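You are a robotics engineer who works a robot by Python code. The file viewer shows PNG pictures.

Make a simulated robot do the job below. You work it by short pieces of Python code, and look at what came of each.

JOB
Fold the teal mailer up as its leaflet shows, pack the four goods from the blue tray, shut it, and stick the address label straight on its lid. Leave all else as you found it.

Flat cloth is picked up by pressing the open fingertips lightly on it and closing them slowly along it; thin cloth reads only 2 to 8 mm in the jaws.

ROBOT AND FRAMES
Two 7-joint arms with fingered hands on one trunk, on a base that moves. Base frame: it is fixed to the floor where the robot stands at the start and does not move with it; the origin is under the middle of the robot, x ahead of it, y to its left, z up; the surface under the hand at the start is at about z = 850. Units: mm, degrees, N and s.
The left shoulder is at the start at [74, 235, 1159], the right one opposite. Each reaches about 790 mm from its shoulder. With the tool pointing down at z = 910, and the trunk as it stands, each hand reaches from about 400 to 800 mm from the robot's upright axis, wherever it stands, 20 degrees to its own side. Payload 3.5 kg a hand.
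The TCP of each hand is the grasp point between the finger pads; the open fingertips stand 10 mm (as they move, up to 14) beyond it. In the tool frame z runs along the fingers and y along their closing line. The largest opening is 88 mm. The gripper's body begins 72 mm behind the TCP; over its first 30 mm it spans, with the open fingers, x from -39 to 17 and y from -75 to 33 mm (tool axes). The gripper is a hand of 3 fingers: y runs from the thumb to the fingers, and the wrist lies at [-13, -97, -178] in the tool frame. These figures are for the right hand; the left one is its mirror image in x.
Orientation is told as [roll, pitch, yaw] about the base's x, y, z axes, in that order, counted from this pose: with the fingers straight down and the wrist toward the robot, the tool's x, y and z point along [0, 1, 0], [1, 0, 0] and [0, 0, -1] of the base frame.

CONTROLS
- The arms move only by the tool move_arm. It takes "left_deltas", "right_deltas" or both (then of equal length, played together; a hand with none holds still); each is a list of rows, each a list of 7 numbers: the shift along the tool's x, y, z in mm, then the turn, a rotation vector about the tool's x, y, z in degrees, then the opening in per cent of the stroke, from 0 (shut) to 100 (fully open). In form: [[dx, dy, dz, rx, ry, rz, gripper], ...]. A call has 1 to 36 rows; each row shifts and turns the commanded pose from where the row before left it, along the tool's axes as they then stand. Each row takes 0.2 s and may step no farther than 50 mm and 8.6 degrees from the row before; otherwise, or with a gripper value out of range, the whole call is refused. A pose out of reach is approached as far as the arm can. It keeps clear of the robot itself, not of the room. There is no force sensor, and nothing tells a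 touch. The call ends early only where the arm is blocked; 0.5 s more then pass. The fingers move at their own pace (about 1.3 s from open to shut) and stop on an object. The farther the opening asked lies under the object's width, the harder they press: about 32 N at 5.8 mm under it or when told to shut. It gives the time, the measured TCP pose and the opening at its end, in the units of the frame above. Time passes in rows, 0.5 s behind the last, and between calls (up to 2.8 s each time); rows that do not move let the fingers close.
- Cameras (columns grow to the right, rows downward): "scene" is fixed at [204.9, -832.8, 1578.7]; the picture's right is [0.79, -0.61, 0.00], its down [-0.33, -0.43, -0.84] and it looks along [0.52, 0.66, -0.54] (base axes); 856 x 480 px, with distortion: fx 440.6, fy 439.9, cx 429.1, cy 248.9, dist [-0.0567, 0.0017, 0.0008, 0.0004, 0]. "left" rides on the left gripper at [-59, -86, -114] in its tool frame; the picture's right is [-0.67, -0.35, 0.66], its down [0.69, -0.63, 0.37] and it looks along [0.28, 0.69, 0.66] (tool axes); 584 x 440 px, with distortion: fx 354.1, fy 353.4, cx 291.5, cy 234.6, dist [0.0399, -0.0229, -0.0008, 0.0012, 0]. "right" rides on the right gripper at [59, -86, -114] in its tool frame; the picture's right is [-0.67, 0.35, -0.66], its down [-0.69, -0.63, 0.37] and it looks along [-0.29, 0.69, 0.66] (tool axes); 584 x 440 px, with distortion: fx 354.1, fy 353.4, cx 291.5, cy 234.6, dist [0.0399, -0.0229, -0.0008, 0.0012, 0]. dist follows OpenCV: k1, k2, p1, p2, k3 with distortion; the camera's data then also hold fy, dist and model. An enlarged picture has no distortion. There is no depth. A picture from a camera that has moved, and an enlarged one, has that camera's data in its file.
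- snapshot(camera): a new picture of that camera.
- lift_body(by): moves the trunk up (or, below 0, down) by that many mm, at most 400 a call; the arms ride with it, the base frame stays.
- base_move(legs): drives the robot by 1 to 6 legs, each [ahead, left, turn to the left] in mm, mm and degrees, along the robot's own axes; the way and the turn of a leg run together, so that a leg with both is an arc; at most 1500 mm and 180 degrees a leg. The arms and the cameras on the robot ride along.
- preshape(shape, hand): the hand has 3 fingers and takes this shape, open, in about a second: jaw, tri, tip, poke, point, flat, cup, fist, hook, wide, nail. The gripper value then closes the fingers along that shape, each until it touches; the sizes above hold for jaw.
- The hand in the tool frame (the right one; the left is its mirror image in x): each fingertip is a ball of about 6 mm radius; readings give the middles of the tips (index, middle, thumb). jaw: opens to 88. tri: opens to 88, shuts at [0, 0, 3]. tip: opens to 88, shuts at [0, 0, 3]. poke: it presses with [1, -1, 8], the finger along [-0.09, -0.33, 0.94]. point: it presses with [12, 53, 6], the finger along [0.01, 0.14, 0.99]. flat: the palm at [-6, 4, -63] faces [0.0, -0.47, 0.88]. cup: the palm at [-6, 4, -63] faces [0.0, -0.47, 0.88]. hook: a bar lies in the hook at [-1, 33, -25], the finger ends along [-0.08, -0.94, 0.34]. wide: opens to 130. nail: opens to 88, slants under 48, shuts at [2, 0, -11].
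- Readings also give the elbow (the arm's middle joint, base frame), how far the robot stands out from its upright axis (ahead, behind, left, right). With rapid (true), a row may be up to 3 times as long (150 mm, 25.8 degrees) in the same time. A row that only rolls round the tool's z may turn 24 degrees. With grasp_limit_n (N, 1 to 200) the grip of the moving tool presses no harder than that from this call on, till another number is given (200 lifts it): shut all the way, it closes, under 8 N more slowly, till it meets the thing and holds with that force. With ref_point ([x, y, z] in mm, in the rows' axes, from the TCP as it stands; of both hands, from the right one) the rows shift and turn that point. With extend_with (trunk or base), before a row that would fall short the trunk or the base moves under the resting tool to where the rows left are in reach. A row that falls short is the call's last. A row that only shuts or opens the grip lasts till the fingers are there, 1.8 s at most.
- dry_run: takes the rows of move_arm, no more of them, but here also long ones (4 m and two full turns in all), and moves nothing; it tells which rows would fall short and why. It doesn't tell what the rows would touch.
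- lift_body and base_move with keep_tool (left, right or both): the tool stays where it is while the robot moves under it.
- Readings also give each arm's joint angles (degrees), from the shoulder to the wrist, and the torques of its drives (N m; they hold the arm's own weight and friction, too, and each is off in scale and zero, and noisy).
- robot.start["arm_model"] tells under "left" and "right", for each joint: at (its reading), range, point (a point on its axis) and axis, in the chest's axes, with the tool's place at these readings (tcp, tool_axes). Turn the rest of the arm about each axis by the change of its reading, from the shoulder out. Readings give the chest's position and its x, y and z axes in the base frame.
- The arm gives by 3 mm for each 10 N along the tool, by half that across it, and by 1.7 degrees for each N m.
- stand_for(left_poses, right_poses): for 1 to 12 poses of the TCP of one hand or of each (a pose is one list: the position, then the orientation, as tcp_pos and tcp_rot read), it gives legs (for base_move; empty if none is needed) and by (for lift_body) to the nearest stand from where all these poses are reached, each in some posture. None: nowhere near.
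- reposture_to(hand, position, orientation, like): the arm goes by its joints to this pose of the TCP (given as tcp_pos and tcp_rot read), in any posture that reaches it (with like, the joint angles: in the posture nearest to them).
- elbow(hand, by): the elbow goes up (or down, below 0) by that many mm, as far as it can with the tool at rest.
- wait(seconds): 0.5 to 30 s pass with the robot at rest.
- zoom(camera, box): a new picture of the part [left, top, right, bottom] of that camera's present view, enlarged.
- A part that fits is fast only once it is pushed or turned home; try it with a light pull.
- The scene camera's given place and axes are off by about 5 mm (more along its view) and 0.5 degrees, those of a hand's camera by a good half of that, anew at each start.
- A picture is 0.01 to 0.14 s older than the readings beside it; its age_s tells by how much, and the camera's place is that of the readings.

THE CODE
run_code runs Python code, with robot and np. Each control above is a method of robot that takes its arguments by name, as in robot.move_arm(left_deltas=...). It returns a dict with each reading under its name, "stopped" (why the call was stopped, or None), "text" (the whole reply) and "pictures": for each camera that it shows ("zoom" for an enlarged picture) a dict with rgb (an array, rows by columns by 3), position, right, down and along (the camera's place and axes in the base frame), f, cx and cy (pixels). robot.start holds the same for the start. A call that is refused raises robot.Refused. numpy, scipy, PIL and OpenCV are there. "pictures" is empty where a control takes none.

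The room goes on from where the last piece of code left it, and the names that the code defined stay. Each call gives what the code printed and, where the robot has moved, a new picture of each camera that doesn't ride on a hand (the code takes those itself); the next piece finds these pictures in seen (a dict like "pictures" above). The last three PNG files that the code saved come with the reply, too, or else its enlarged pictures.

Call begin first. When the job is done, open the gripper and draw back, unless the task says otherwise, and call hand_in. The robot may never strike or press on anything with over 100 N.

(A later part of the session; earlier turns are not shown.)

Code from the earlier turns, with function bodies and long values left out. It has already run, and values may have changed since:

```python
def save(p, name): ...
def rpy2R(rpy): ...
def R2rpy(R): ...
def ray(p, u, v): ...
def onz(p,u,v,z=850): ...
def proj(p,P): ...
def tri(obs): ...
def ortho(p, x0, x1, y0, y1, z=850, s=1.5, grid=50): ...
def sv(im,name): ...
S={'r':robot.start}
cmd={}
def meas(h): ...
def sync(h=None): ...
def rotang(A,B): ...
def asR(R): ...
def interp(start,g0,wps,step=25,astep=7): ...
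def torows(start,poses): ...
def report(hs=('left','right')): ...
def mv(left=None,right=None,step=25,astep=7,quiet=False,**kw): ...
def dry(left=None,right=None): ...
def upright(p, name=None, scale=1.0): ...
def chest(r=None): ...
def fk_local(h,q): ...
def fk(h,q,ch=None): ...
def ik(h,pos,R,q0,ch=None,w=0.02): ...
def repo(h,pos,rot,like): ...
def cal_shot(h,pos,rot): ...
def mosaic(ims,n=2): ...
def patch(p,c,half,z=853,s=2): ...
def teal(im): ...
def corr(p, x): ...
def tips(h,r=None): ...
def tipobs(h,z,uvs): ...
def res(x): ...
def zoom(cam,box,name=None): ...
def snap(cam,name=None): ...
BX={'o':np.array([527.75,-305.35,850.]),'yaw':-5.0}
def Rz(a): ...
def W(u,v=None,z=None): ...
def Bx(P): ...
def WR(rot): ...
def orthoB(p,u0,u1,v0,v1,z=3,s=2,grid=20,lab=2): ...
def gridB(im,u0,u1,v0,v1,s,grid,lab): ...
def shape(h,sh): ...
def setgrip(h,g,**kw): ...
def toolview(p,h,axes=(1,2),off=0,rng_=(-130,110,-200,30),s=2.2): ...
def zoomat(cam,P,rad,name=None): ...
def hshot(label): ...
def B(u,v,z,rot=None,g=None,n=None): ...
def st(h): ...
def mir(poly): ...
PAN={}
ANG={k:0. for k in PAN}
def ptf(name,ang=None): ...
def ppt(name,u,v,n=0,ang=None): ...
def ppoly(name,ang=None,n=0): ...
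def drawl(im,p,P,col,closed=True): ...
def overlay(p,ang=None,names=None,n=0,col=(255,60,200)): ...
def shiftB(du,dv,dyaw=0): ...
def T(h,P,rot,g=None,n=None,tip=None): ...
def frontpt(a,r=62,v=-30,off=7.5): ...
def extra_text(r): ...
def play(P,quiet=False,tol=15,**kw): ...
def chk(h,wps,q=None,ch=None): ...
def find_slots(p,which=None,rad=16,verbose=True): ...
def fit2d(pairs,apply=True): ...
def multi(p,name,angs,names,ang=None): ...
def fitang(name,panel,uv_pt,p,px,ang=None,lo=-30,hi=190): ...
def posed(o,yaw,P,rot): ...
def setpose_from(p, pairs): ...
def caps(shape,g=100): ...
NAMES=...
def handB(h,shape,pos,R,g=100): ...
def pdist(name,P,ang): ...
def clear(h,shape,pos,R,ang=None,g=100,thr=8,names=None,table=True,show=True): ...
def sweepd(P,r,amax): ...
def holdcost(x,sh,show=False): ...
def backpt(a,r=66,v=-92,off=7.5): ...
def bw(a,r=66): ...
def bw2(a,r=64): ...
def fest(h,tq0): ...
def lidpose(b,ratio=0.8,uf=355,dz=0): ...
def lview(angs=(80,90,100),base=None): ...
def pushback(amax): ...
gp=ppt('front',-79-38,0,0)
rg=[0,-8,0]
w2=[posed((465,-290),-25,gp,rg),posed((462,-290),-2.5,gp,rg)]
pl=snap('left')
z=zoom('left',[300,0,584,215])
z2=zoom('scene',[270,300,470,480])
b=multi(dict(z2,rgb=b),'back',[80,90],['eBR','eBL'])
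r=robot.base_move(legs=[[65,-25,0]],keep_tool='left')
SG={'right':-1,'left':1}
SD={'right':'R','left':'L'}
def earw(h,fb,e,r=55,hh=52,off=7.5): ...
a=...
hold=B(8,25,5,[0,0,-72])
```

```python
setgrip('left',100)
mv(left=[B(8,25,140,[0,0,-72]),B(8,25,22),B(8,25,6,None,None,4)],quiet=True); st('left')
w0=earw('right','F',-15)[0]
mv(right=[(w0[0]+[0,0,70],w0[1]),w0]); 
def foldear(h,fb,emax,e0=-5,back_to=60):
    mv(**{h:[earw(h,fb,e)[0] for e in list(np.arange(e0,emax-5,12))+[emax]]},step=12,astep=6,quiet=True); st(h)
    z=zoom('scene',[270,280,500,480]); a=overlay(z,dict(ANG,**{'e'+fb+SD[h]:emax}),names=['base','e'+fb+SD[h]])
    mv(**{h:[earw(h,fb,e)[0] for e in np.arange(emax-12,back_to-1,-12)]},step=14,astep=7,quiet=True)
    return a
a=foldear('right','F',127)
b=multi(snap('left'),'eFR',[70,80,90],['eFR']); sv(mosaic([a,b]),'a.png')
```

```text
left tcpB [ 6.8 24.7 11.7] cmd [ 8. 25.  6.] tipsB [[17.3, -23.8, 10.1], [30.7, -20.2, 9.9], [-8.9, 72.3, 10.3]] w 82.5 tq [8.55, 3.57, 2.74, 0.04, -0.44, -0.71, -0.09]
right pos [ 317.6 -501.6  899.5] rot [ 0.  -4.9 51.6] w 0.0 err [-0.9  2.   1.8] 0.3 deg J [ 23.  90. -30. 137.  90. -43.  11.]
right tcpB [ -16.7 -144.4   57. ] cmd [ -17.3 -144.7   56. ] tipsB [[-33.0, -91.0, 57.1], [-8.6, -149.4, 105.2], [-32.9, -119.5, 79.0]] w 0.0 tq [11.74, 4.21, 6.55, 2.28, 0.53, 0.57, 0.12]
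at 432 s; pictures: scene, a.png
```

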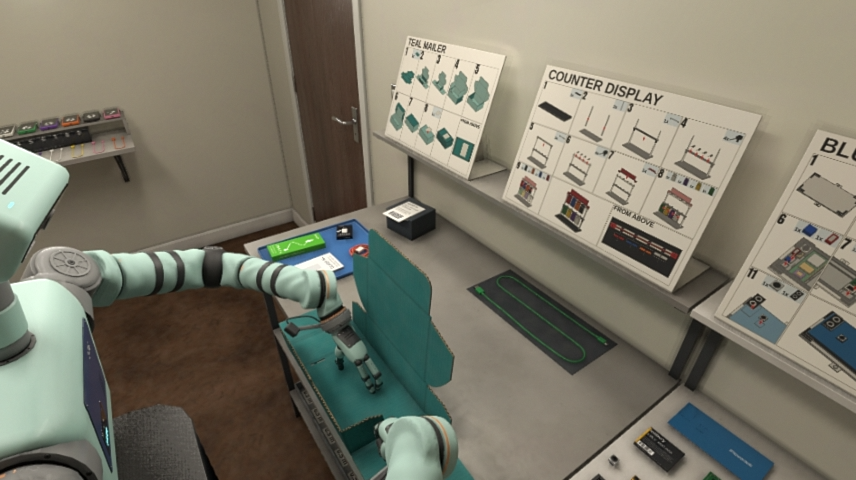

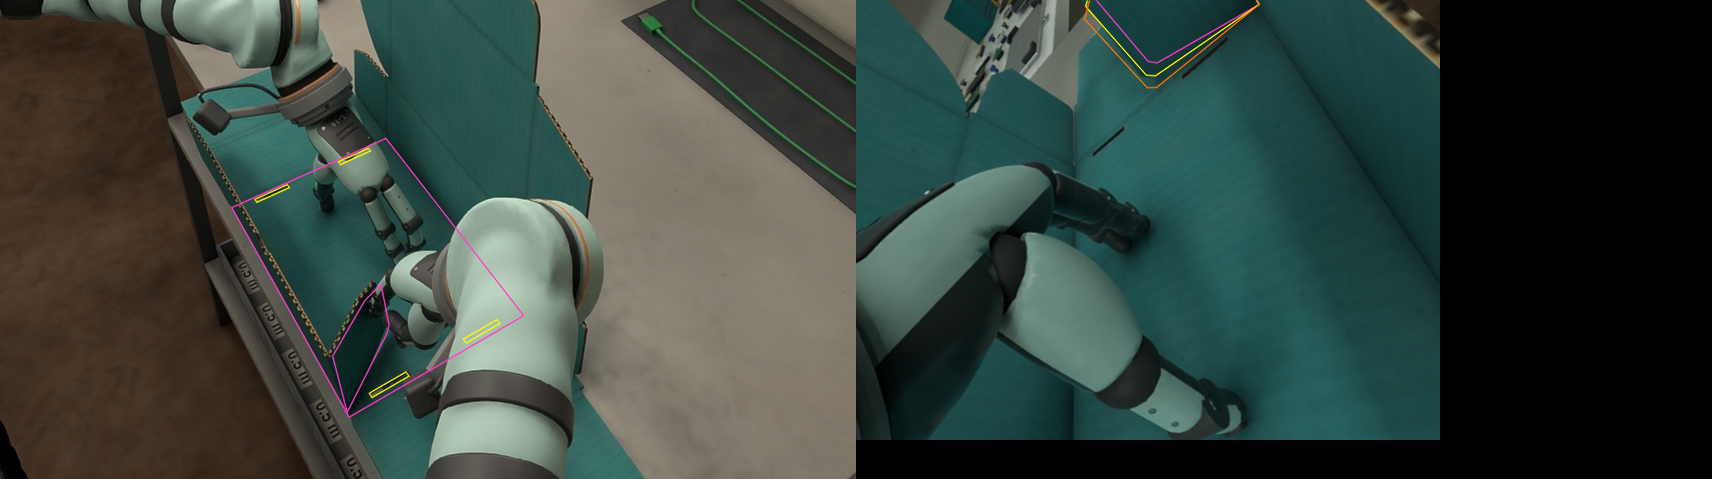

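```python
ANG['eFR']=82
p,R=cmd['right']; mv(right=[(p+[0,-60,40],R)],left=[B(8,25,25)],quiet=True)
r=robot.base_move(legs=[[38,0,0]],keep_tool='both'); S['r']=r; sync(); print(r['robot x, y, heading'])
z=zoom('scene',[270,280,500,480]); fit2d(find_slots(z,verbose=False),apply=False)
mv(left=[B(8,25,6,[0,0,-72],None,4)],quiet=True)
w0=earw('right','B',-14)[0]; wa=(w0[0]+Rz(BX['yaw'])@np.array([0,-50,5]),w0[1])
clear('right','point',wa[0],wa[1]); _=dry(right=[wa,w0])
mv(right=[wa,w0]); a=foldear('right','B',129,back_to=55)
b=multi(snap('left'),'eBR',[70,80,90],['eBR']); sv(mosaic([a,b]),'a.png')
```

```text
[7.2, -260.6, -3.7]
shift [ 0.8 -0.2] turn 0.14 res 0.1 -> [ 456.4 -291.   850. ] -3.67
    
every row is in reach
right fingertips at the last pose, as now bent (base frame): [[551.0, -470.0, 902.0], [574.0, -540.0, 924.0], [550.0, -502.0, 912.0]]
right pos [ 565.8 -518.5  883.2] rot [  0.1 -22.1  93.3] w 0.0 err [ 1.3 -1.2  2. ] 0.1 deg J [  60.   39.  -23.   44.  146. -116.  -52.]
right tcpB [  21.7 -141.7   57.9] cmd [  22.5 -143.3   55.4] tipsB [[35.7, -82.2, 65.0], [24.5, -153.2, 105.7], [21.6, -113.7, 83.2]] w 0.0 tq [9.22, 3.44, 4.61, 2.61, 0.27, 0.28, 0.07]
at 448 s; pictures: scene, a.png
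```

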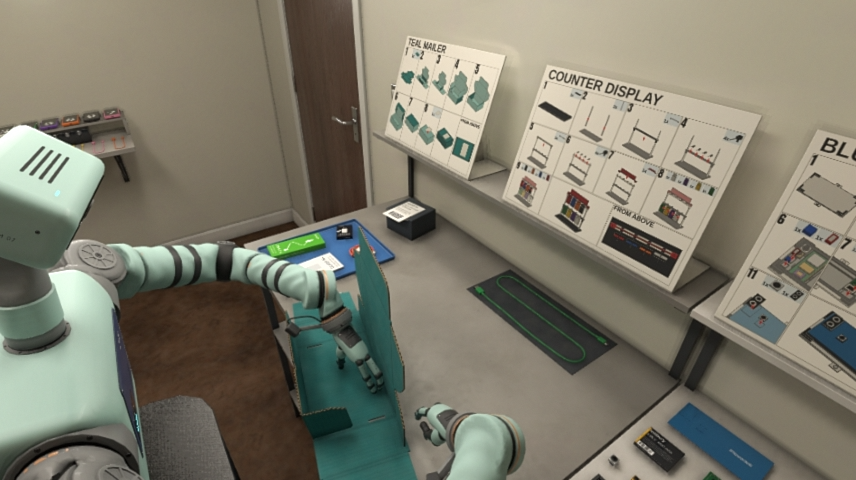

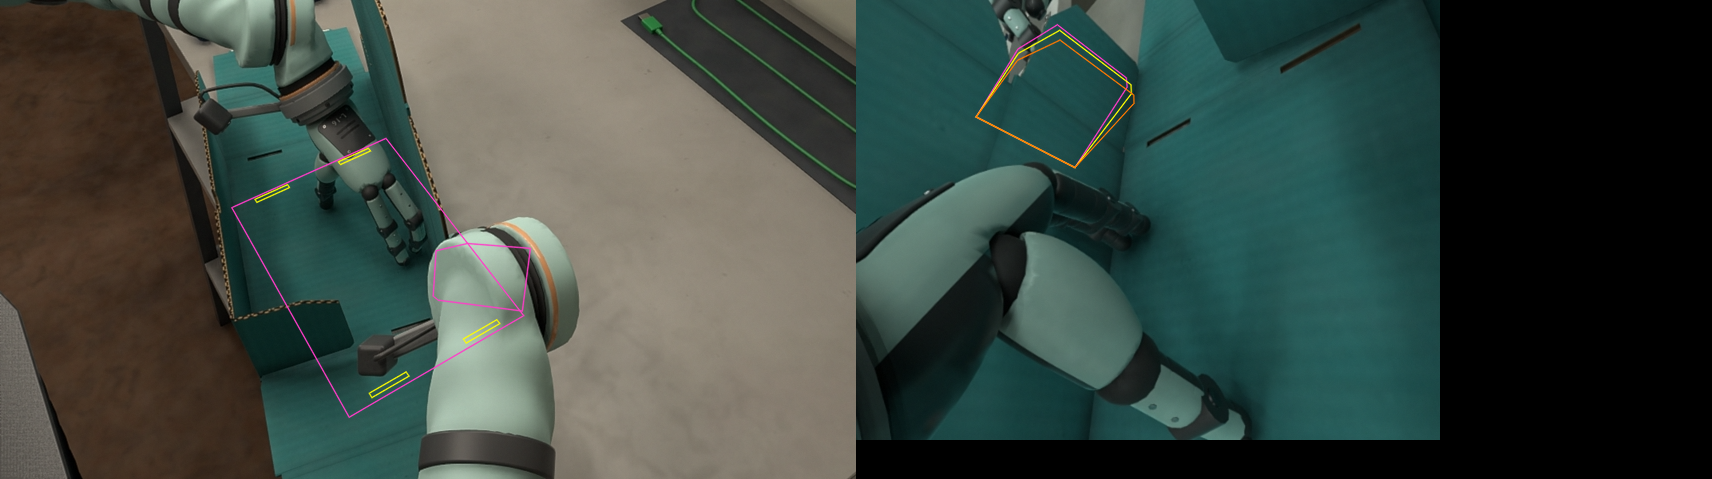

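```python
st('left'); print(S['r']['left_joint torques'])
z=zoom('scene',[250,260,500,480],'a.png'); pr=snap('right','b.png')
```

```text
left tcpB [ 9.5 24.3 10.3] cmd [ 8. 25.  6.] tipsB [[20.3, -24.2, 8.8], [34.4, -21.7, 8.0], [-5.9, 71.2, 7.3]] w 82.3 tq [7.64, 2.62, 1.27, 0.48, 0.27, -0.96, -0.06]
[7.64, 2.62, 1.27, 0.48, 0.27, -0.96, -0.06]
at 448 s; pictures: a.png, b.png
```

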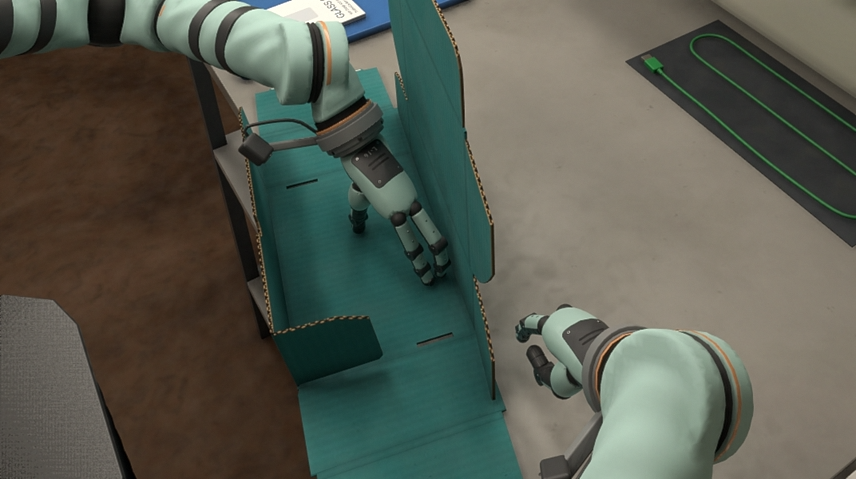

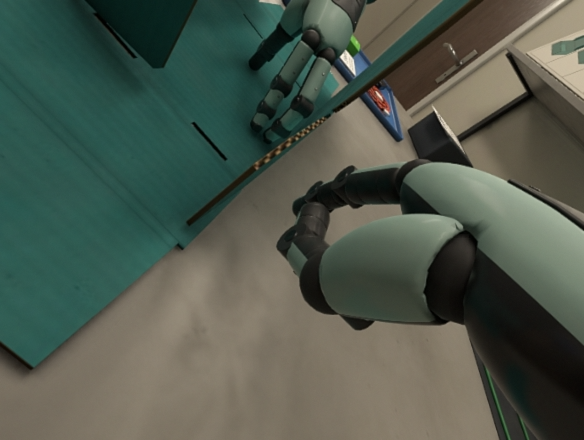

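```python
setpose_from(z,[((-42,116.5,3),(302,183)),((42,-116.5,3),(434,338))])
fit2d(find_slots(z,[(-1,1),(1,-1)]))
st('left'); st('right')
for y in (-150,-300,-450): print('edge',Bx([411.5+0.054*(y+300),y,850]))
sv(overlay(z),'a.png'); sv(overlay(pr),'b.png')
```

```text
shift [-15.9  43. ] turn -13.89 res 0.4 -> [ 443.3 -247.   850. ] -17.56
(-1, 1) 0.62 [-1.2 -2.5]
(1, -1) 0.95 [ 0.2 -1.5]
shift [-0.5 -2. ] turn 0.37 res 0.2 -> [ 442.3 -248.7  850. ] -17.19
left tcpB [ 29.6 -10.3  10.3] cmd [ 28. -10.   6.] tipsB [[51.4, -54.9, 8.8], [64.6, -49.2, 8.0], [3.6, 31.7, 7.3]] w 82.3 tq [7.64, 2.62, 1.27, 0.48, 0.27, -0.96, -0.06]
right tcpB [ 119.8 -228.3   49.8] cmd [ 119.6 -229.2   48.4] tipsB [[103.3, -177.1, 59.3], [128.6, -242.0, 96.2], [103.2, -207.6, 76.1]] w 80.5 tq [10.17, 5.47, 5.85, 3.28, 0.42, 0.39, 0.07]
edge [-50.8  87.6   0. ]
edge [-14.2 -58.1   0. ]
edge [  22.4 -203.8    0. ]
at 448 s; pictures: a.png, b.png
```

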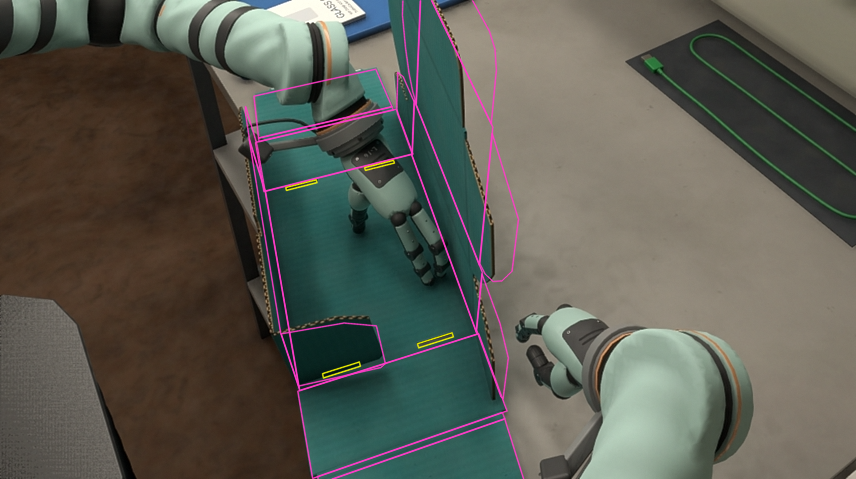

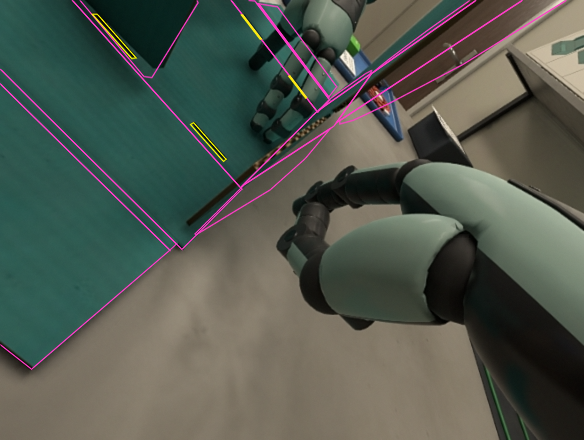

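```python
ANG['back']=94; ANG['eBR']=8; ANG['eFR']=80
mv(left=[B(28,-10,4.5)],quiet=True)
def lidpush(b,b0=94,ratio=0.3,uf=280,v=-78,off=7.5):
    a=dict(ANG,back=b,lid=-ratio*max(0,b0-b)); return T('right',ppt('lid',uf,v,off,a),[0,-35,42]),a
app=[T('right',[110,-240,70],[0,-15,80]),T('right',[20,-240,150],[0,-25,60]),lidpush(104)[0]]
for w in app: clear('right','point',w[0],w[1],thr=15)
for b in (94,80,62): w,a=lidpush(b); clear('right','point',w[0],w[1],a,thr=15)
def handgap(wl,sl,gl,wr,sr,gr):
    A,ra,la=handB('left',sl,wl[0],wl[1],gl); Bq,rb,lb=handB('right',sr,wr[0],wr[1],gr)
    D=np.linalg.norm(A[:,None]-Bq[None],axis=2)-ra[:,None]-rb[None]; i,j=np.unravel_index(D.argmin(),D.shape); return round(D.min()),NAMES[la[i]],NAMES[lb[j]]
print([handgap(cmd['left'],'jaw',100,w,'point',0) for w in app+[lidpush(b)[0] for b in (94,62)]])
_=dry(right=app+[lidpush(62)[0]])
```

```text
idx3-lid 0 | idx2-lid 5 | mid1-wR 11 | mid2-wR 11 | mid1-lid 13 | mid2-lid 13
    idx3-lid -0 | idx2-lid 8 | mid1-wR 13 | mid2-wR 13
    idx3-lid 0 | idx2-lid 10 | mid1-wR 13 | mid2-wR 13
[(185, 'mid1', 'idx3'), (207, 'palmI', 'idx3'), (101, 'flange', 'idx3'), (111, 'flange', 'idx3'), (141, 'palmM', 'th2')]
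right hand would fall short: row 3, 4 (row 3: joint 4 at its end (1 is at the shoulder); short by 142.0 mm and 16.0 degrees; another posture of the arm reaches the last pose; with extend_with the robot looks for a place from which the rows are in reach)
right fingertips at the last pose, as now bent (base frame): [[596.0, -377.0, 1023.0], [536.0, -427.0, 1029.0], [563.0, -389.0, 1026.0]]
at 449 s; pictures: scene
```

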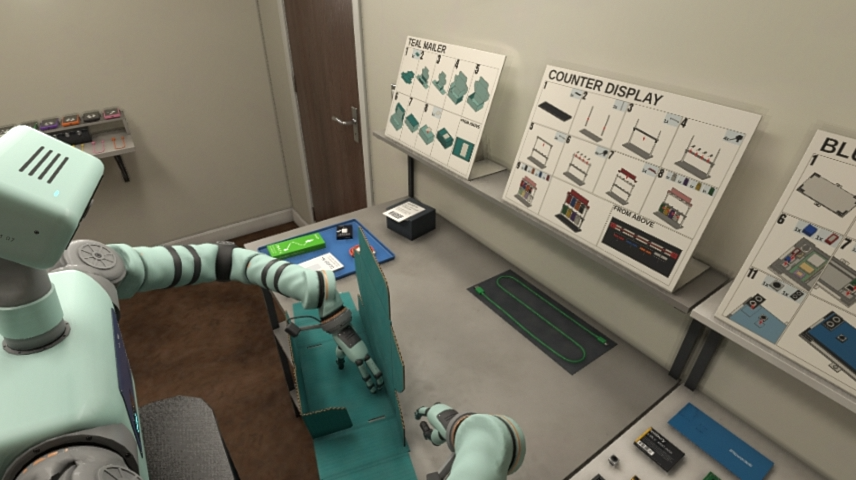

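```python
mv(right=app[:2],left=[B(28,-10,13)],quiet=True)
r=robot.base_move(legs=[[-60,0,0]],keep_tool='both'); S['r']=r; sync(); print(r['robot x, y, heading'],r['stopped'])
mv(left=[B(25,-10,4.5,[0,0,-65],None,3)],quiet=True); st('left')
def lidpush(b,b0=94,ratio=0.3,uf=280,v=-78,off=7.5):
    a=dict(ANG,back=b,lid=-ratio*max(0,b0-b)); return T('right',ppt('lid',uf,v,off,a),[0,-25,52]),a
path=[lidpush(b)[0] for b in (102,94,86,78,70,63)]
chk('right',[path[0],path[-1]]); r=dry(right=path)
if 'every row' in r['text']:
    mv(right=path,step=15); mv(right=path[::-1][1:],step=20)
    z=zoom('scene',[250,200,520,480]); fit2d(find_slots(z,[(-1,1),(1,-1)])); sv(multi(z,'back',[80,90],['eBR','wR','tuck']),'a.png')
```

```text
[-46.8, -254.4, -4.0] None
left tcpB [26.  -8.8  9.8] cmd [ 25.  -10.    4.5] tipsB [[42.8, -55.5, 8.2], [60.4, -51.5, 7.7], [4.7, 35.8, 6.9]] w 88.2 tq [6.57, 1.91, 0.2, 1.22, 0.28, -1.25, -0.13]
   right [   9. -123.  174.] err 0.1 J [ 43.  39. -19. 132.  68. -89.  51.] elbow [ 176. -666.  964.] wrist [ 288. -473. 1144.] d 290
   right [ 161. -123.  152.] err 0.1 J [ 51.  35. -16.  97.  72. -72.  19.] elbow [ 214. -638.  981.] wrist [ 433. -517. 1122.] d 432
every row is in reach
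right fingertips at the last pose, as now bent (base frame): [[592.0, -378.0, 1025.0], [543.0, -436.0, 1043.0], [563.0, -395.0, 1033.0]]
right pos [ 561.1 -414.9 1001.8] rot [  0.1 -24.9  34.5] w 80.5 err [ 1.7 -1.2 -0.4] 0.3 deg J [ 54.  43. -25.  98.  73. -64.  24.]
right pos [ 414.1 -368.3 1024.9] rot [  0.  -24.9  34.4] w 80.5 err [-0.8  0.6  0.8] 0.4 deg J [ 47.  49. -26. 133.  67. -82.  57.]
(-1, 1) 0.73 [-0.8  0.5]
(1, -1) 0.96 [-0.5  0.5]
shift [-0.7  0.5] turn 0.07 res 0.1 -> [ 441.8 -248.1  850. ] -17.12
at 466 s; pictures: scene, a.png
```

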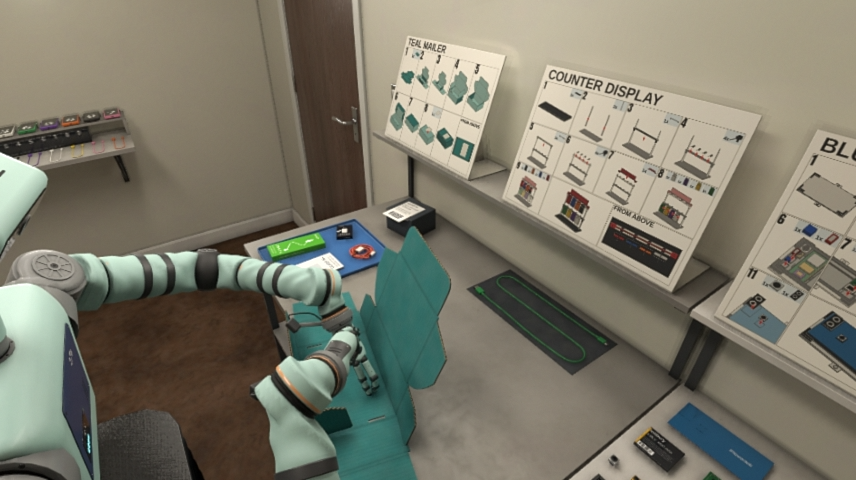

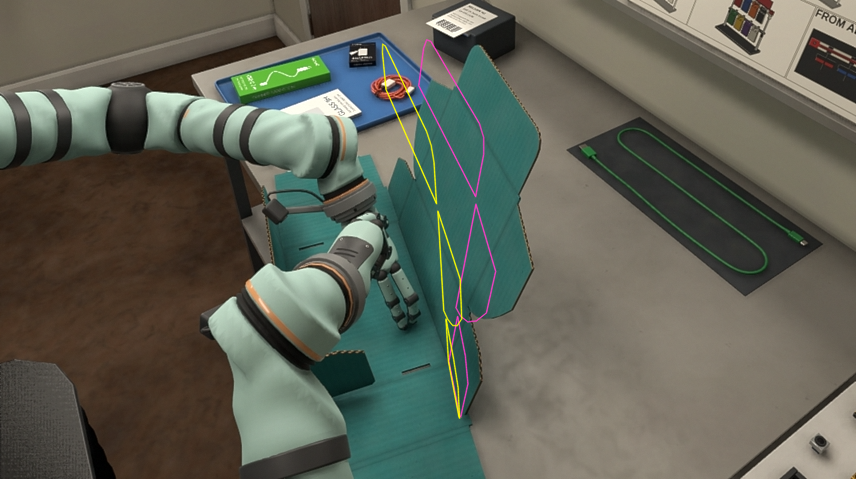

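```python
ANG['back']=69
mv(right=[T('right',[-20,-260,200],[0,-15,52]),(np.array([330,-640,1030.]),rpy2R([0,-10,40]))],quiet=True)
gp=ppt('front',-79-38,0,0); rg=[0,-3,0]
mv(left=[B(20,-5,40),B(0,10,140,[0,0,-50]),B(gp[0]-4,0,gp[2]+95,rg,38)],quiet=True)
pl=snap('left'); z=zoom('scene',[250,200,520,480]); fit2d(find_slots(z),apply=False)
sv(mosaic([overlay(z),multi(pl,'front',[80,90],['front'])]),'a.png')
```

```text
(1, 1) 0.84 [1.2 0.5]
(-1, 1) 0.81 [0.2 0.8]
(1, -1) 0.96 [-0.2  0.2]
(-1, -1) 0.52 [-5.8 -3.8]
shift [0.2 0.6] turn -0.22 res 0.5 -> [ 441.8 -248.1  850. ] -17.12
at 473 s; pictures: scene, a.png
```

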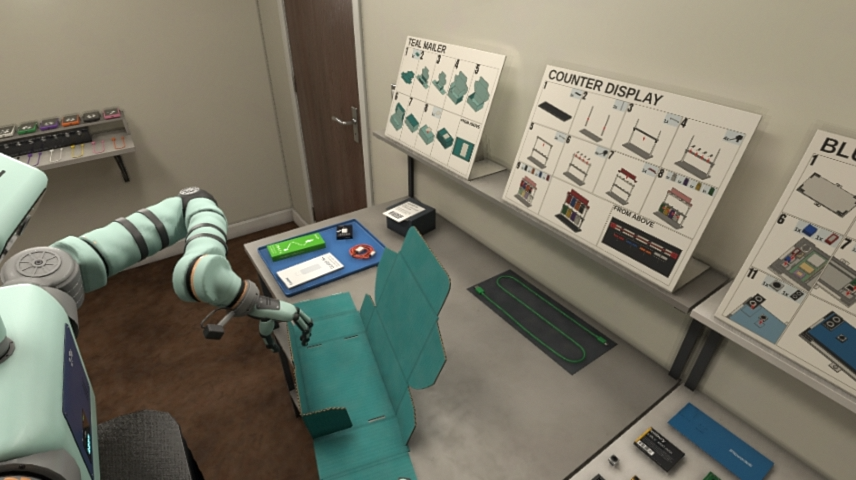

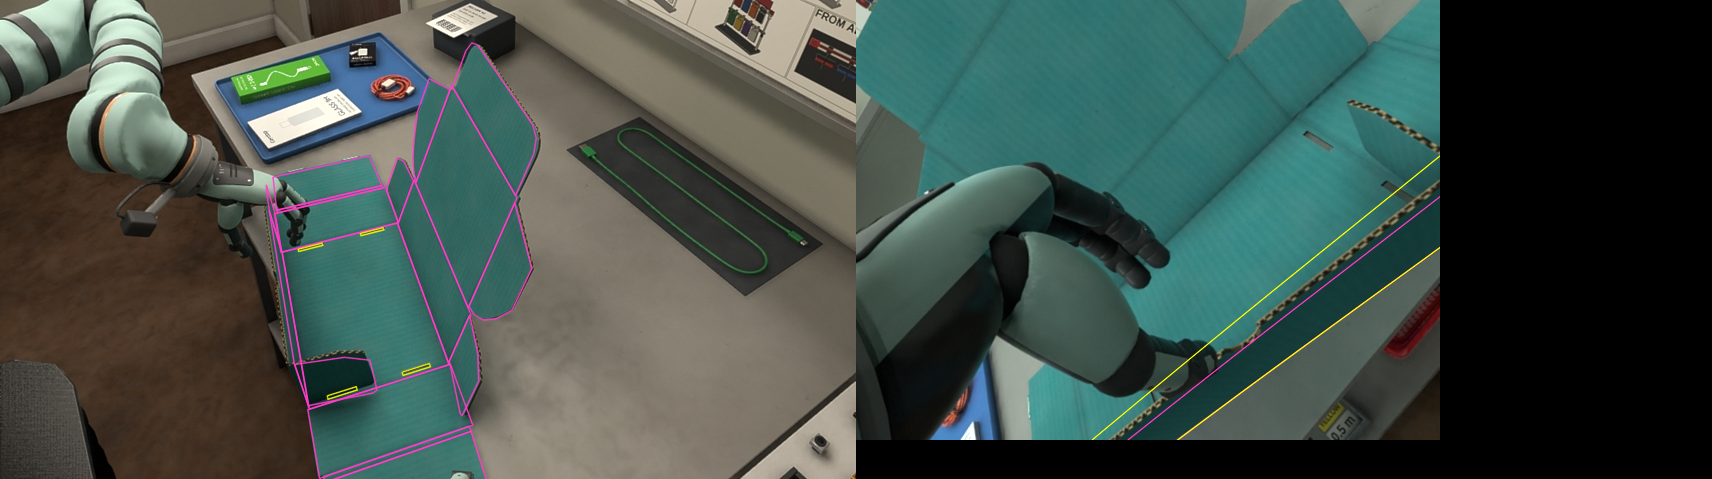

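```python
ANG['front']=83
gp=ppt('front',-79-26,0,0); rg=[0,-4,0]
mv(left=[B(gp[0]-5,0,gp[2]+75,rg),B(gp[0]-1,0,gp[2],rg)],quiet=True); setgrip('left',12); setgrip('left',0); st('left')
mv(left=[posed((487,-262),-30,gp,rg)],step=6,astep=2)
setgrip('left',15); setgrip('left',38)
BX['o']=np.array([487,-262,850.]); BX['yaw']=-30
mv(left=[B(gp[0]-6,0,gp[2]+85)],quiet=True)
z=zoom('scene',[250,200,520,480]); fit2d(find_slots(z)); sv(overlay(z),'a.png')
```

```text
left tcpB [-84.3   1.9  26.6] cmd [-83.2   0.   27.3] tipsB [[-77.3, -2.9, 25.3], [-77.3, 11.3, 24.9], [-87.6, 0.2, 26.1]] w 6.6 tq [9.9, 3.59, 6.02, 1.91, -0.39, -0.16, 0.03]
left pos [ 416.  -219.3  877.3] rot [  0.1  -3.8 -29.9] w 6.4 err [ 0.2  1.6 -0. ] 0.2 deg J [ 70.  53. -72. 123.  58. -79.  91.]
(1, 1) 0.69 [-5.5  2.2]
(-1, 1) 0.62 [-6.2 -0.8]
(1, -1) 0.96 [1.2 2.8]
(-1, -1) 0.52 [10.5 -6.8]
shift [-2.3  1. ] turn 1.79 res 0.5 -> [ 485.5 -260.   850. ] -28.21
at 482 s; pictures: scene, a.png
```

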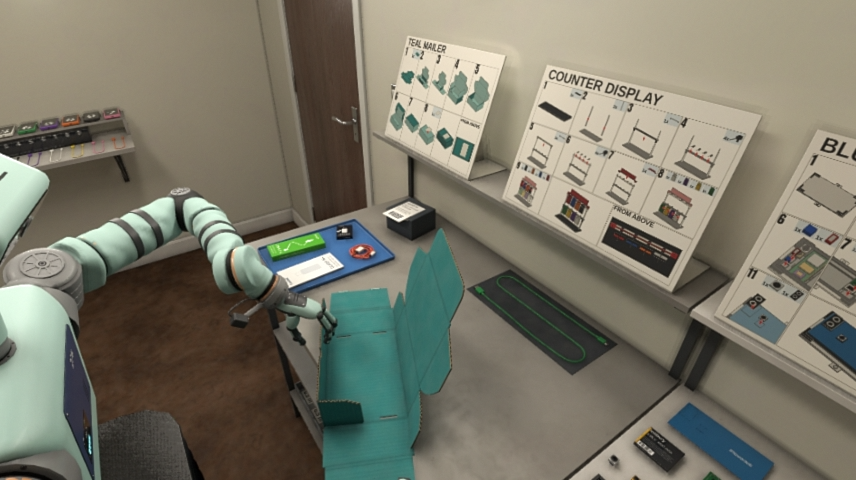

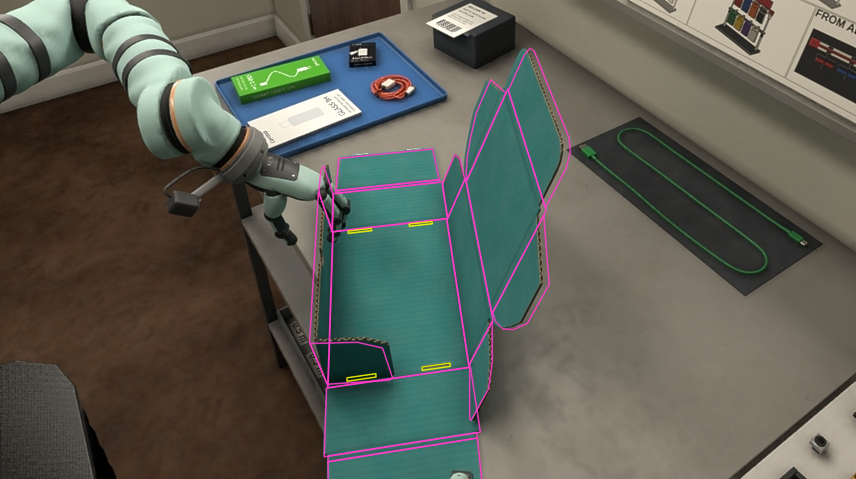

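```python
ANG['front']=85; ANG['back']=70.5
r=robot.base_move(legs=[[25,-30,0]],keep_tool='both'); S['r']=r; sync(); print(r['robot x, y, heading'],r['stopped'])
NB=[k for k in PAN if k!='base']
for hd in [(-14,-30,-25),(-18,-30,-35),(-22,-30,-45)]:
    hold=B(hd[0],hd[1],10,[0,0,hd[2]]); print(hd); clear('left','jaw',hold[0],hold[1],dict(ANG,back=126),thr=12,table=False,names=NB); chk('left',[hold])
def bw3(a,r=62):
    pit=np.interp(a,[70,125],[-45,-20]); return T('right',backpt(a,r,-80),[0,pit,122])
for a,aw in ((58,70),(70,70),(90,90),(110,110),(131,131)):
    w=bw3(a); print(a,end=''); clear('right','point',w[0],w[1],dict(ANG,back=aw),thr=10)
chk('right',[bw3(58),bw3(100),bw3(131)])
```

```text
[-28.9, -286.4, -4.0] None
(-14, -30, -25)
    wrist-tuck -13 | wrist-lid -8 | palmM-lid -5 | mid1-lid -4 | mid1-back -4 | flange-lid -3 | mid2-back -3 | palmI-lid 2
   left [-14. -30.  10.] err 0.1 J [ 72.  49. -72. 108.  72. -59.  48.] elbow [ 324.   76. 1078.] wrist [ 411. -195. 1038.] d 392
(-18, -30, -35)
    wrist-tuck -18 | wrist-lid -14 | flange-lid -6 | palmM-lid -2 | mid1-lid -1 | mid1-back 1 | mid2-back 3 | palmI-lid 8
   left [-18. -30.  10.] err 0.1 J [ 70.  49. -69. 106.  80. -57.  30.] elbow [ 320.   80. 1069.] wrist [ 423. -186. 1038.] d 400
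(-22, -30, -45)
    wrist-tuck -25 | wrist-lid -23 | flange-lid -10 | palmM-lid 2 | mid1-lid 3 | mid1-back 7 | flange-tuck 8 | mid2-back 9
   left [-22. -30.  10.] err 0.2 J [ 66.  47. -62. 103.  90. -61.  13.] elbow [ 313.   80. 1050.] wrist [ 436. -180. 1038.] d 411
58    cam-table 9
70    idx3-back 0 | idx2-back 4 | idx2-lid 6 | idx3-lid 6
90    idx3-back -0 | idx2-back 6 | idx2-lid 8 | idx3-lid 8
110    idx3-back 0 | idx2-back 8 | idx3-lid 10
131    idx3-back 0
   right [ 148. -106.   13.] err 16.4 J [  70.   18.    3.   12.  134. -117.  -69.] elbow [ 306. -572. 1034.] wrist [ 570. -614.  929.] d 590
   right [ 109. -112.   36.] err 0.1 J [  56.   20.   -6.   52.  129. -113.  -45.] elbow [ 266. -597.  973.] wrist [ 553. -585.  988.] d 553
   right [  80. -116.   35.] err 0.0 J [  52.   22.  -12.   70.  121. -110.  -34.] elbow [ 250. -609.  956.] wrist [ 524. -551. 1019.] d 515
at 484 s; pictures: scene
```

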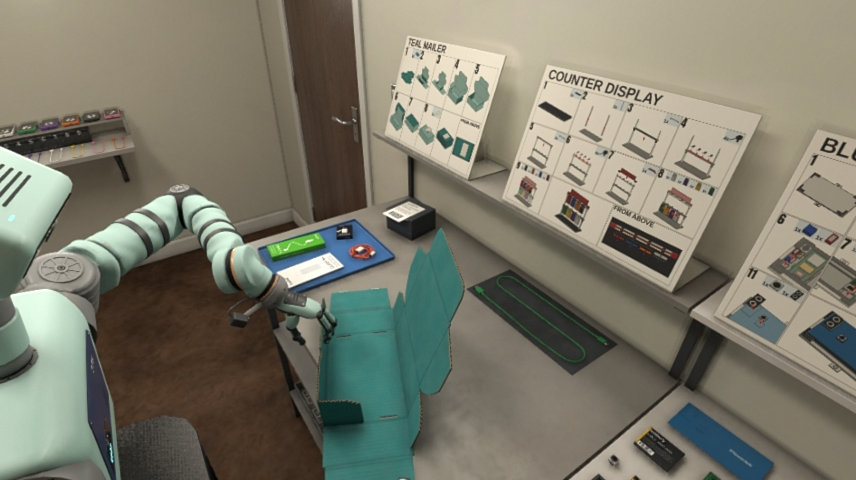

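```python
r=robot.base_move(legs=[[35,0,0]],keep_tool='both'); S['r']=r; sync()
for rot_ in ([12,0,-35],[-12,0,-35]):
    hold=B(-19,-25,10,rot_); print(rot_); clear('left','jaw',hold[0],hold[1],dict(ANG,back=126),thr=12,table=False,names=NB)
app=[T('right',[150,-230,110],[0,-30,105]),T('right',[135,-180,55],[0,-42,118]),bw3(60)]
for w in app: clear('right','point',w[0],w[1],thr=12)
_=dry(right=app+[bw3(100),bw3(131)])
```

```text
[12, 0, -35]
    wrist-tuck 0 | palmM-lid 5 | mid1-lid 6 | mid1-back 6 | mid2-back 6 | flange-lid 8 | wrist-lid 8 | mid2-lid 9
[-12, 0, -35]
    wrist-lid -31 | wrist-tuck -31 | flange-lid -15 | palmM-lid -5 | mid1-lid -4 | wrist-wL -2 | mid1-back -1 | mid2-back 2
    
    
    cam-table 10 | idx3-back 11
every row is in reach
right fingertips at the last pose, as now bent (base frame): [[486.0, -352.0, 902.0], [511.0, -422.0, 927.0], [485.0, -384.0, 914.0]]
at 486 s; pictures: scene
```

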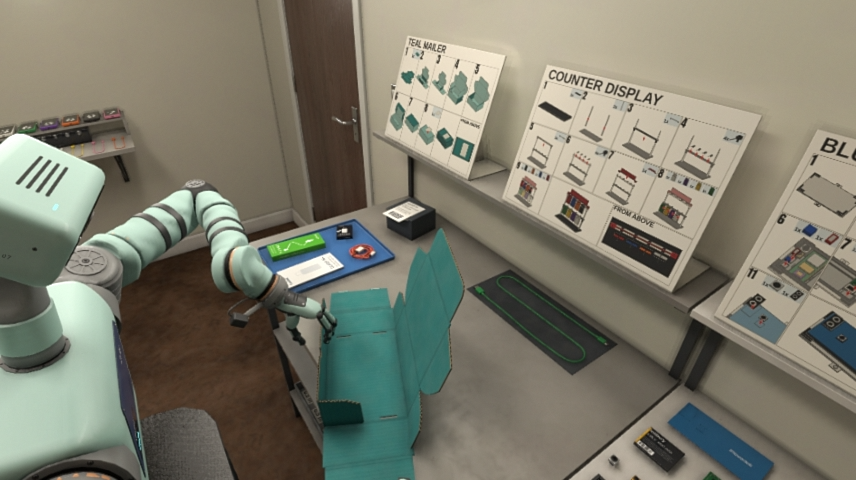

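```python
hr=[12,0,-35]
mv(left=[B(-15,-25,125,hr,100)],quiet=True); robot.wait(seconds=0.5)
mv(left=[B(-19,-25,25),B(-19,-25,4,None,None,4)],quiet=True); st('left')
mv(right=app,quiet=True)
mv(right=[bw3(a) for a in (70,80,90,100)],step=8,astep=4,quiet=True)
z=zoom('scene',[250,200,520,480]); a=overlay(z,dict(ANG,back=97))
sl=find_slots(z,[(-1,1),(1,1)]); sv(a,'a.png')
```

```text
left tcpB [-20.8 -24.7   9.7] cmd [-19. -25.   4.] tipsB [[17.2, -58.0, 7.0], [26.1, -44.5, 9.5], [-62.2, 5.4, 8.0]] w 80.7 tq [6.9, 4.11, 2.5, -0.1, 0.28, -0.41, -0.09]
(-1, 1) 0.20 [-11.8 -10.8]
(1, 1) 0.29 [-5.8 -0.8]
at 497 s; pictures: scene, a.png
```

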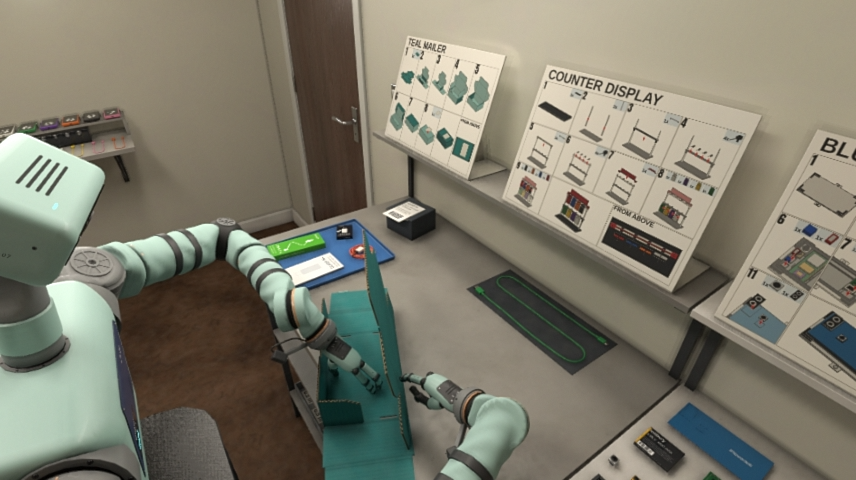

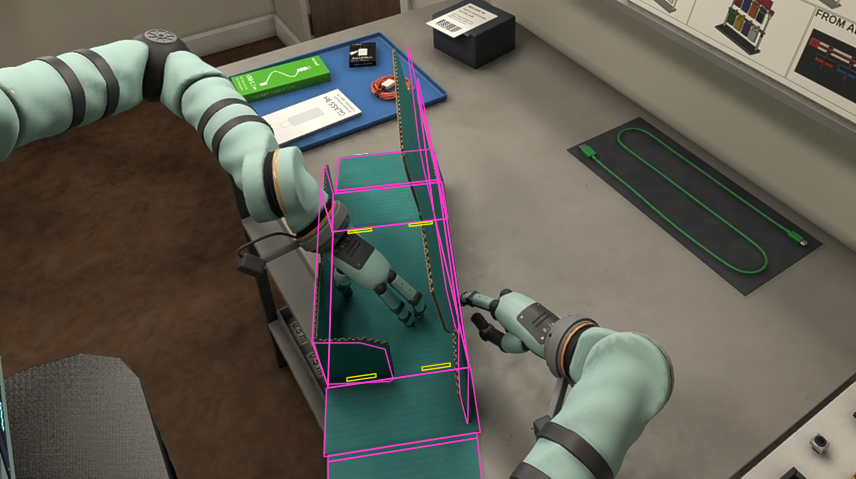

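```python
mv(right=[bw3(a) for a in (110,120,128)],step=8,astep=4,quiet=True); st('right')
z=zoom('scene',[250,200,520,480]); a=overlay(z,dict(ANG,back=125))
mv(right=[bw3(a) for a in range(120,69,-10)],step=5,astep=3,quiet=True)
z=zoom('scene',[250,200,520,480]); b=multi(z,'back',[80,90,100],['eBR','wR','tuck']); fit2d(find_slots(z),apply=False); sv(a,'a.png'); sv(b,'b.png')
```

```text
right tcpB [  82.6 -116.6   37. ] cmd [  82.9 -116.1   36.8] tipsB [[46.8, -81.0, 55.0], [100.9, -131.1, 80.3], [61.1, -109.7, 66.7]] w 80.5 tq [10.65, 2.09, 3.08, 4.75, 0.64, -0.08, 0.1]
(1, 1) 0.68 [0.8 0.2]
(-1, 1) 0.15 [-11.8  -9.5]
(1, -1) 0.96 [-1.2  0.5]
(-1, -1) 0.52 [ 1.5 -4.8]
shift [-0.2  0.7] turn -0.49 res 0.2 -> [ 485.5 -260.   850. ] -28.21
at 505 s; pictures: scene, a.png, b.png
```

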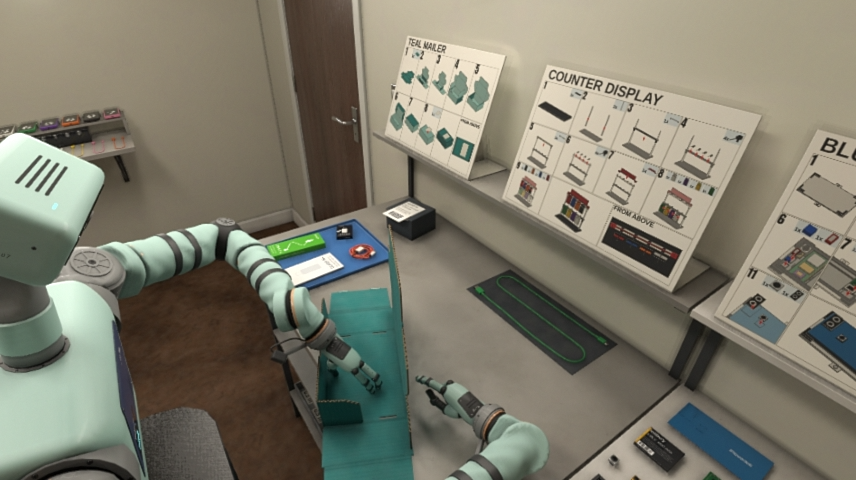

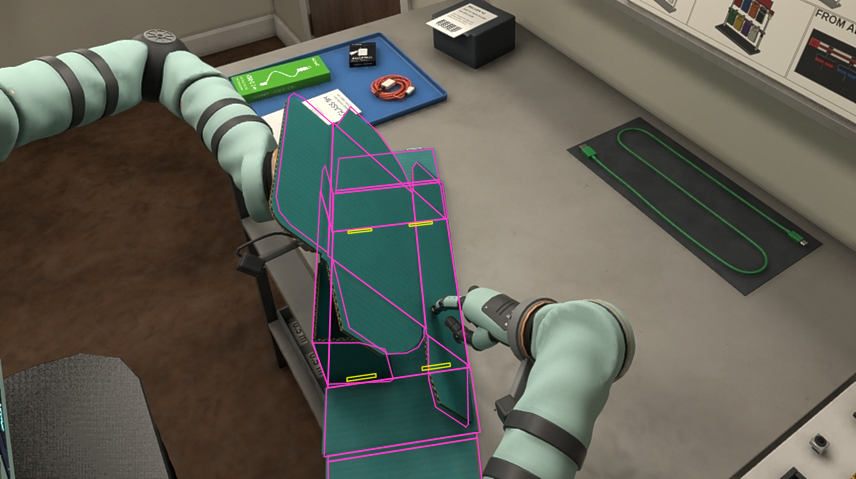

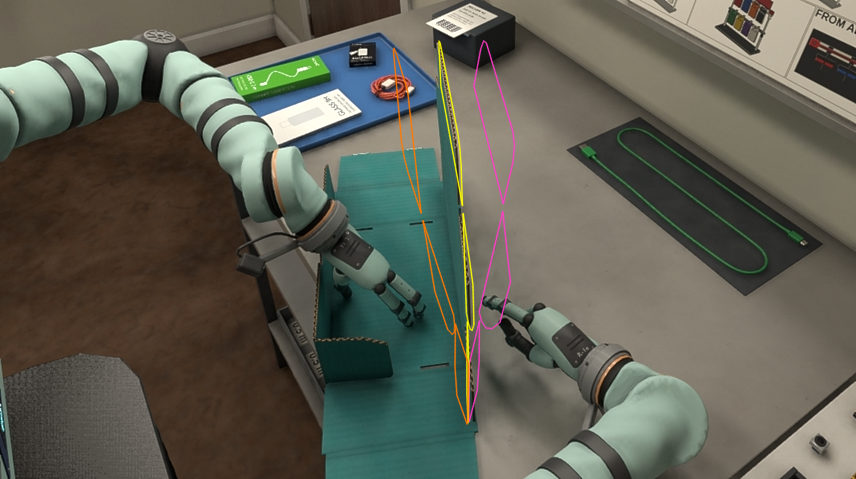

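```python
ANG['back']=90; ANG['eBR']=4; shiftB(-0.2,0.7,-0.49)
def earw(h,fb,e,r=60,hh=17,off=7.5):
    sg=SG[h]; name='e'+fb+SD[h]; a=dict(ANG,**{name:e})
    P=ppt(name,(79+hh)*(1 if fb=='B' else -1),sg*(120+r),-off,a)
    if fb=='F': rot=[0,-14,-sg*np.interp(e,[0,125],[55,100])]
    else: rot=[0,-16,-sg*np.interp(e,[0,125],[108,72])]
    return T(h,P,rot),a
hold=B(29,12,4,[0,0,-60]); clear('left','jaw',hold[0]+[0,0,6],hold[1],dict(ANG,eBR=130),thr=15,table=False,names=NB)
for e in (-14,0,30,60,90,110,130):
    w,a=earw('right','B',e); print(e,end=''); clear('right','point',w[0],w[1],a,table=False,thr=7)
print(handgap(hold,'jaw',100,earw('right','B',130)[0],'point',0))
w0=earw('right','B',-14)[0]; app=[T('right',[125,-190,50],[0,-25,112]),w0]; _=dry(right=app+[earw('right','B',130)[0]])
```

```text
mid1-back 4 | mid2-back 4 | mid3-back 6 | mid1-lid 14 | palmM-back 14 | palmM-lid 14
-14    idx3-eBR 0 | idx2-eBR 1 | idx1-eBR 6
0    idx3-eBR -0 | idx2-eBR 3
30    idx3-eBR 0 | idx2-eBR 5
60    idx3-eBR 0 | idx2-eBR 6
90    idx3-eBR 0 | idx2-eBR 7
110    idx3-eBR -0 | idx2-eBR 6 | th2-eFR 7 | th3-eFR 7
130    idx3-eBR 0 | th2-eFR 3 | idx2-eBR 5 | th3-eFR 6
(48, 'idx3', 'idx3')
every row is in reach
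right fingertips at the last pose, as now bent (base frame): [[468.0, -349.0, 868.0], [431.0, -411.0, 898.0], [443.0, -368.0, 881.0]]
at 507 s; pictures: scene
```

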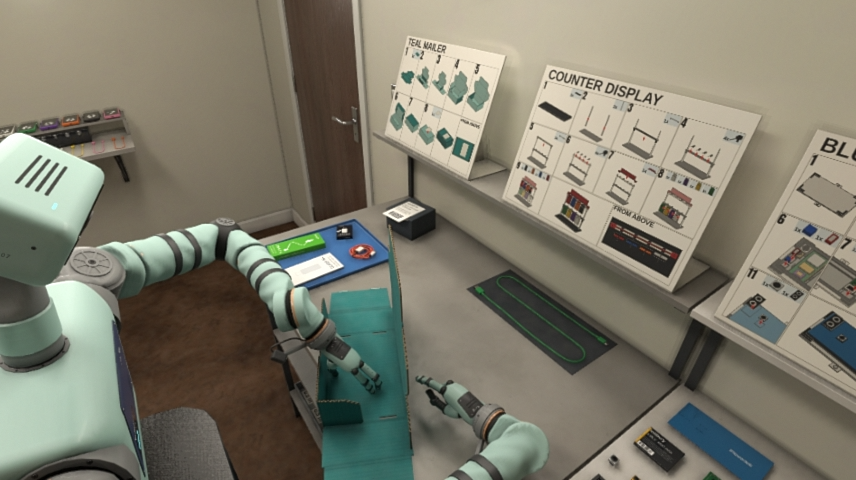

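```python
def earw(h,fb,e,r=60,hh=17,off=7.5):
    sg=SG[h]; name='e'+fb+SD[h]; a=dict(ANG,**{name:e})
    P=ppt(name,(79+hh)*(1 if fb=='B' else -1),sg*(120+r),-off,a)
    if fb=='F': rot=[0,-14,-sg*np.interp(e,[0,125],[55,95])]
    else: rot=[0,-16,-sg*np.interp(e,[0,125],[108,86])]
    return T(h,P,rot),a
mv(left=[B(-19,-25,30),B(20,10,30,[0,0,-60]),B(29,12,20),B(29,12,4,None,None,4)],quiet=True); st('left')
mv(right=app,quiet=True)
mv(right=[earw('right','B',e)[0] for e in (0,15,30,45)],step=6,quiet=True); st('right')
z=zoom('scene',[280,280,500,480]); sv(overlay(z,dict(ANG,eBR=45)),'a.png')
```

```text
left tcpB [28.3 13.5 11.3] cmd [29. 12.  4.] tipsB [[48.4, -31.4, 10.7], [61.0, -25.4, 10.5], [2.4, 56.6, 9.2]] w 81.2 tq [8.09, 3.42, 2.14, 0.37, -0.82, -0.73, 0.01]
right tcpB [  62.3 -215.7    4.4] cmd [  62.1 -215.9    3.9] tipsB [[41.2, -167.7, 19.1], [73.2, -233.1, 49.1], [44.3, -199.5, 32.8]] w 0.1 tq [8.24, 3.87, 4.48, 4.59, 0.61, 0.48, 0.12]
at 518 s; pictures: scene, a.png
```

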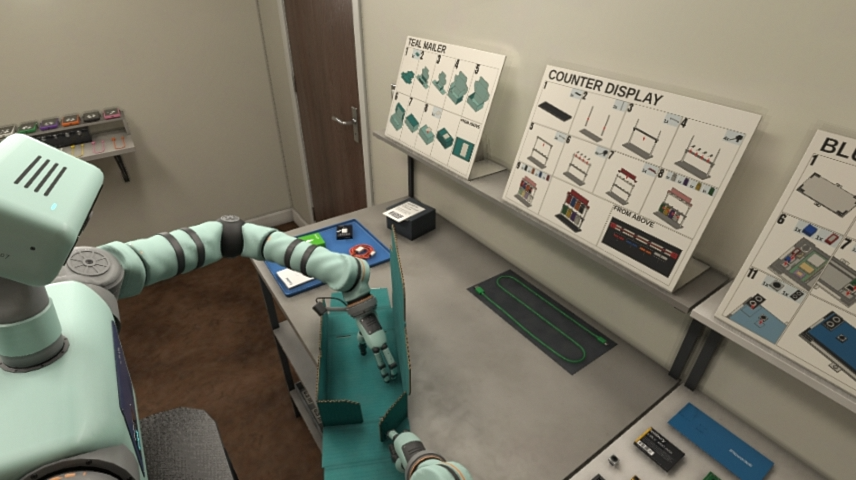

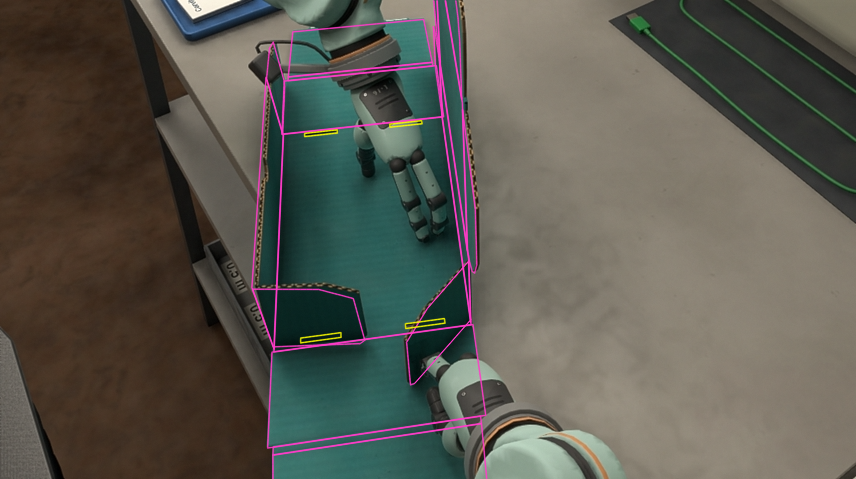

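```python
def foldear(h,fb,emax,e0=-5,back_to=55):
    mv(**{h:[earw(h,fb,e)[0] for e in list(np.arange(e0,emax-5,12))+[emax]]},step=8,astep=6,quiet=True); st(h)
    mv(**{h:[earw(h,fb,e)[0] for e in np.arange(emax-12,back_to-1,-12)]},step=10,astep=7,quiet=True)
foldear('right','B',128,e0=55)
mv(right=[T('right',[20,-215,60],[0,-16,90])],quiet=True)
z=zoom('scene',[280,280,500,480]); fit2d(find_slots(z,[(1,1),(-1,1)]),apply=False); a=multi(z,'eBR',[70,80,90],['eBR']); a=multi(dict(z,rgb=a),'eFR',[70,80,90],['eFR'])
sv(a,'a.png'); pr=snap('right'); sv(overlay(pr,dict(ANG,eBR=85,eFR=85)),'b.png')
```

```text
right tcpB [  34.9 -139.3    2. ] cmd [  35.  -140.6    3.9] tipsB [[26.5, -87.7, 16.9], [41.5, -159.0, 46.6], [21.7, -119.2, 30.5]] w 80.5 tq [8.98, 0.52, 3.69, 5.13, 0.17, 0.61, 0.14]
(1, 1) 0.31 [-11.8  11.2]
(-1, 1) 0.62 [ 0.5 -1.5]
shift [ 0.5 -1.5] turn 0.00 res 0.0 -> [ 485.7 -259.3  850. ] -28.7
at 528 s; pictures: scene, a.png, b.png
```

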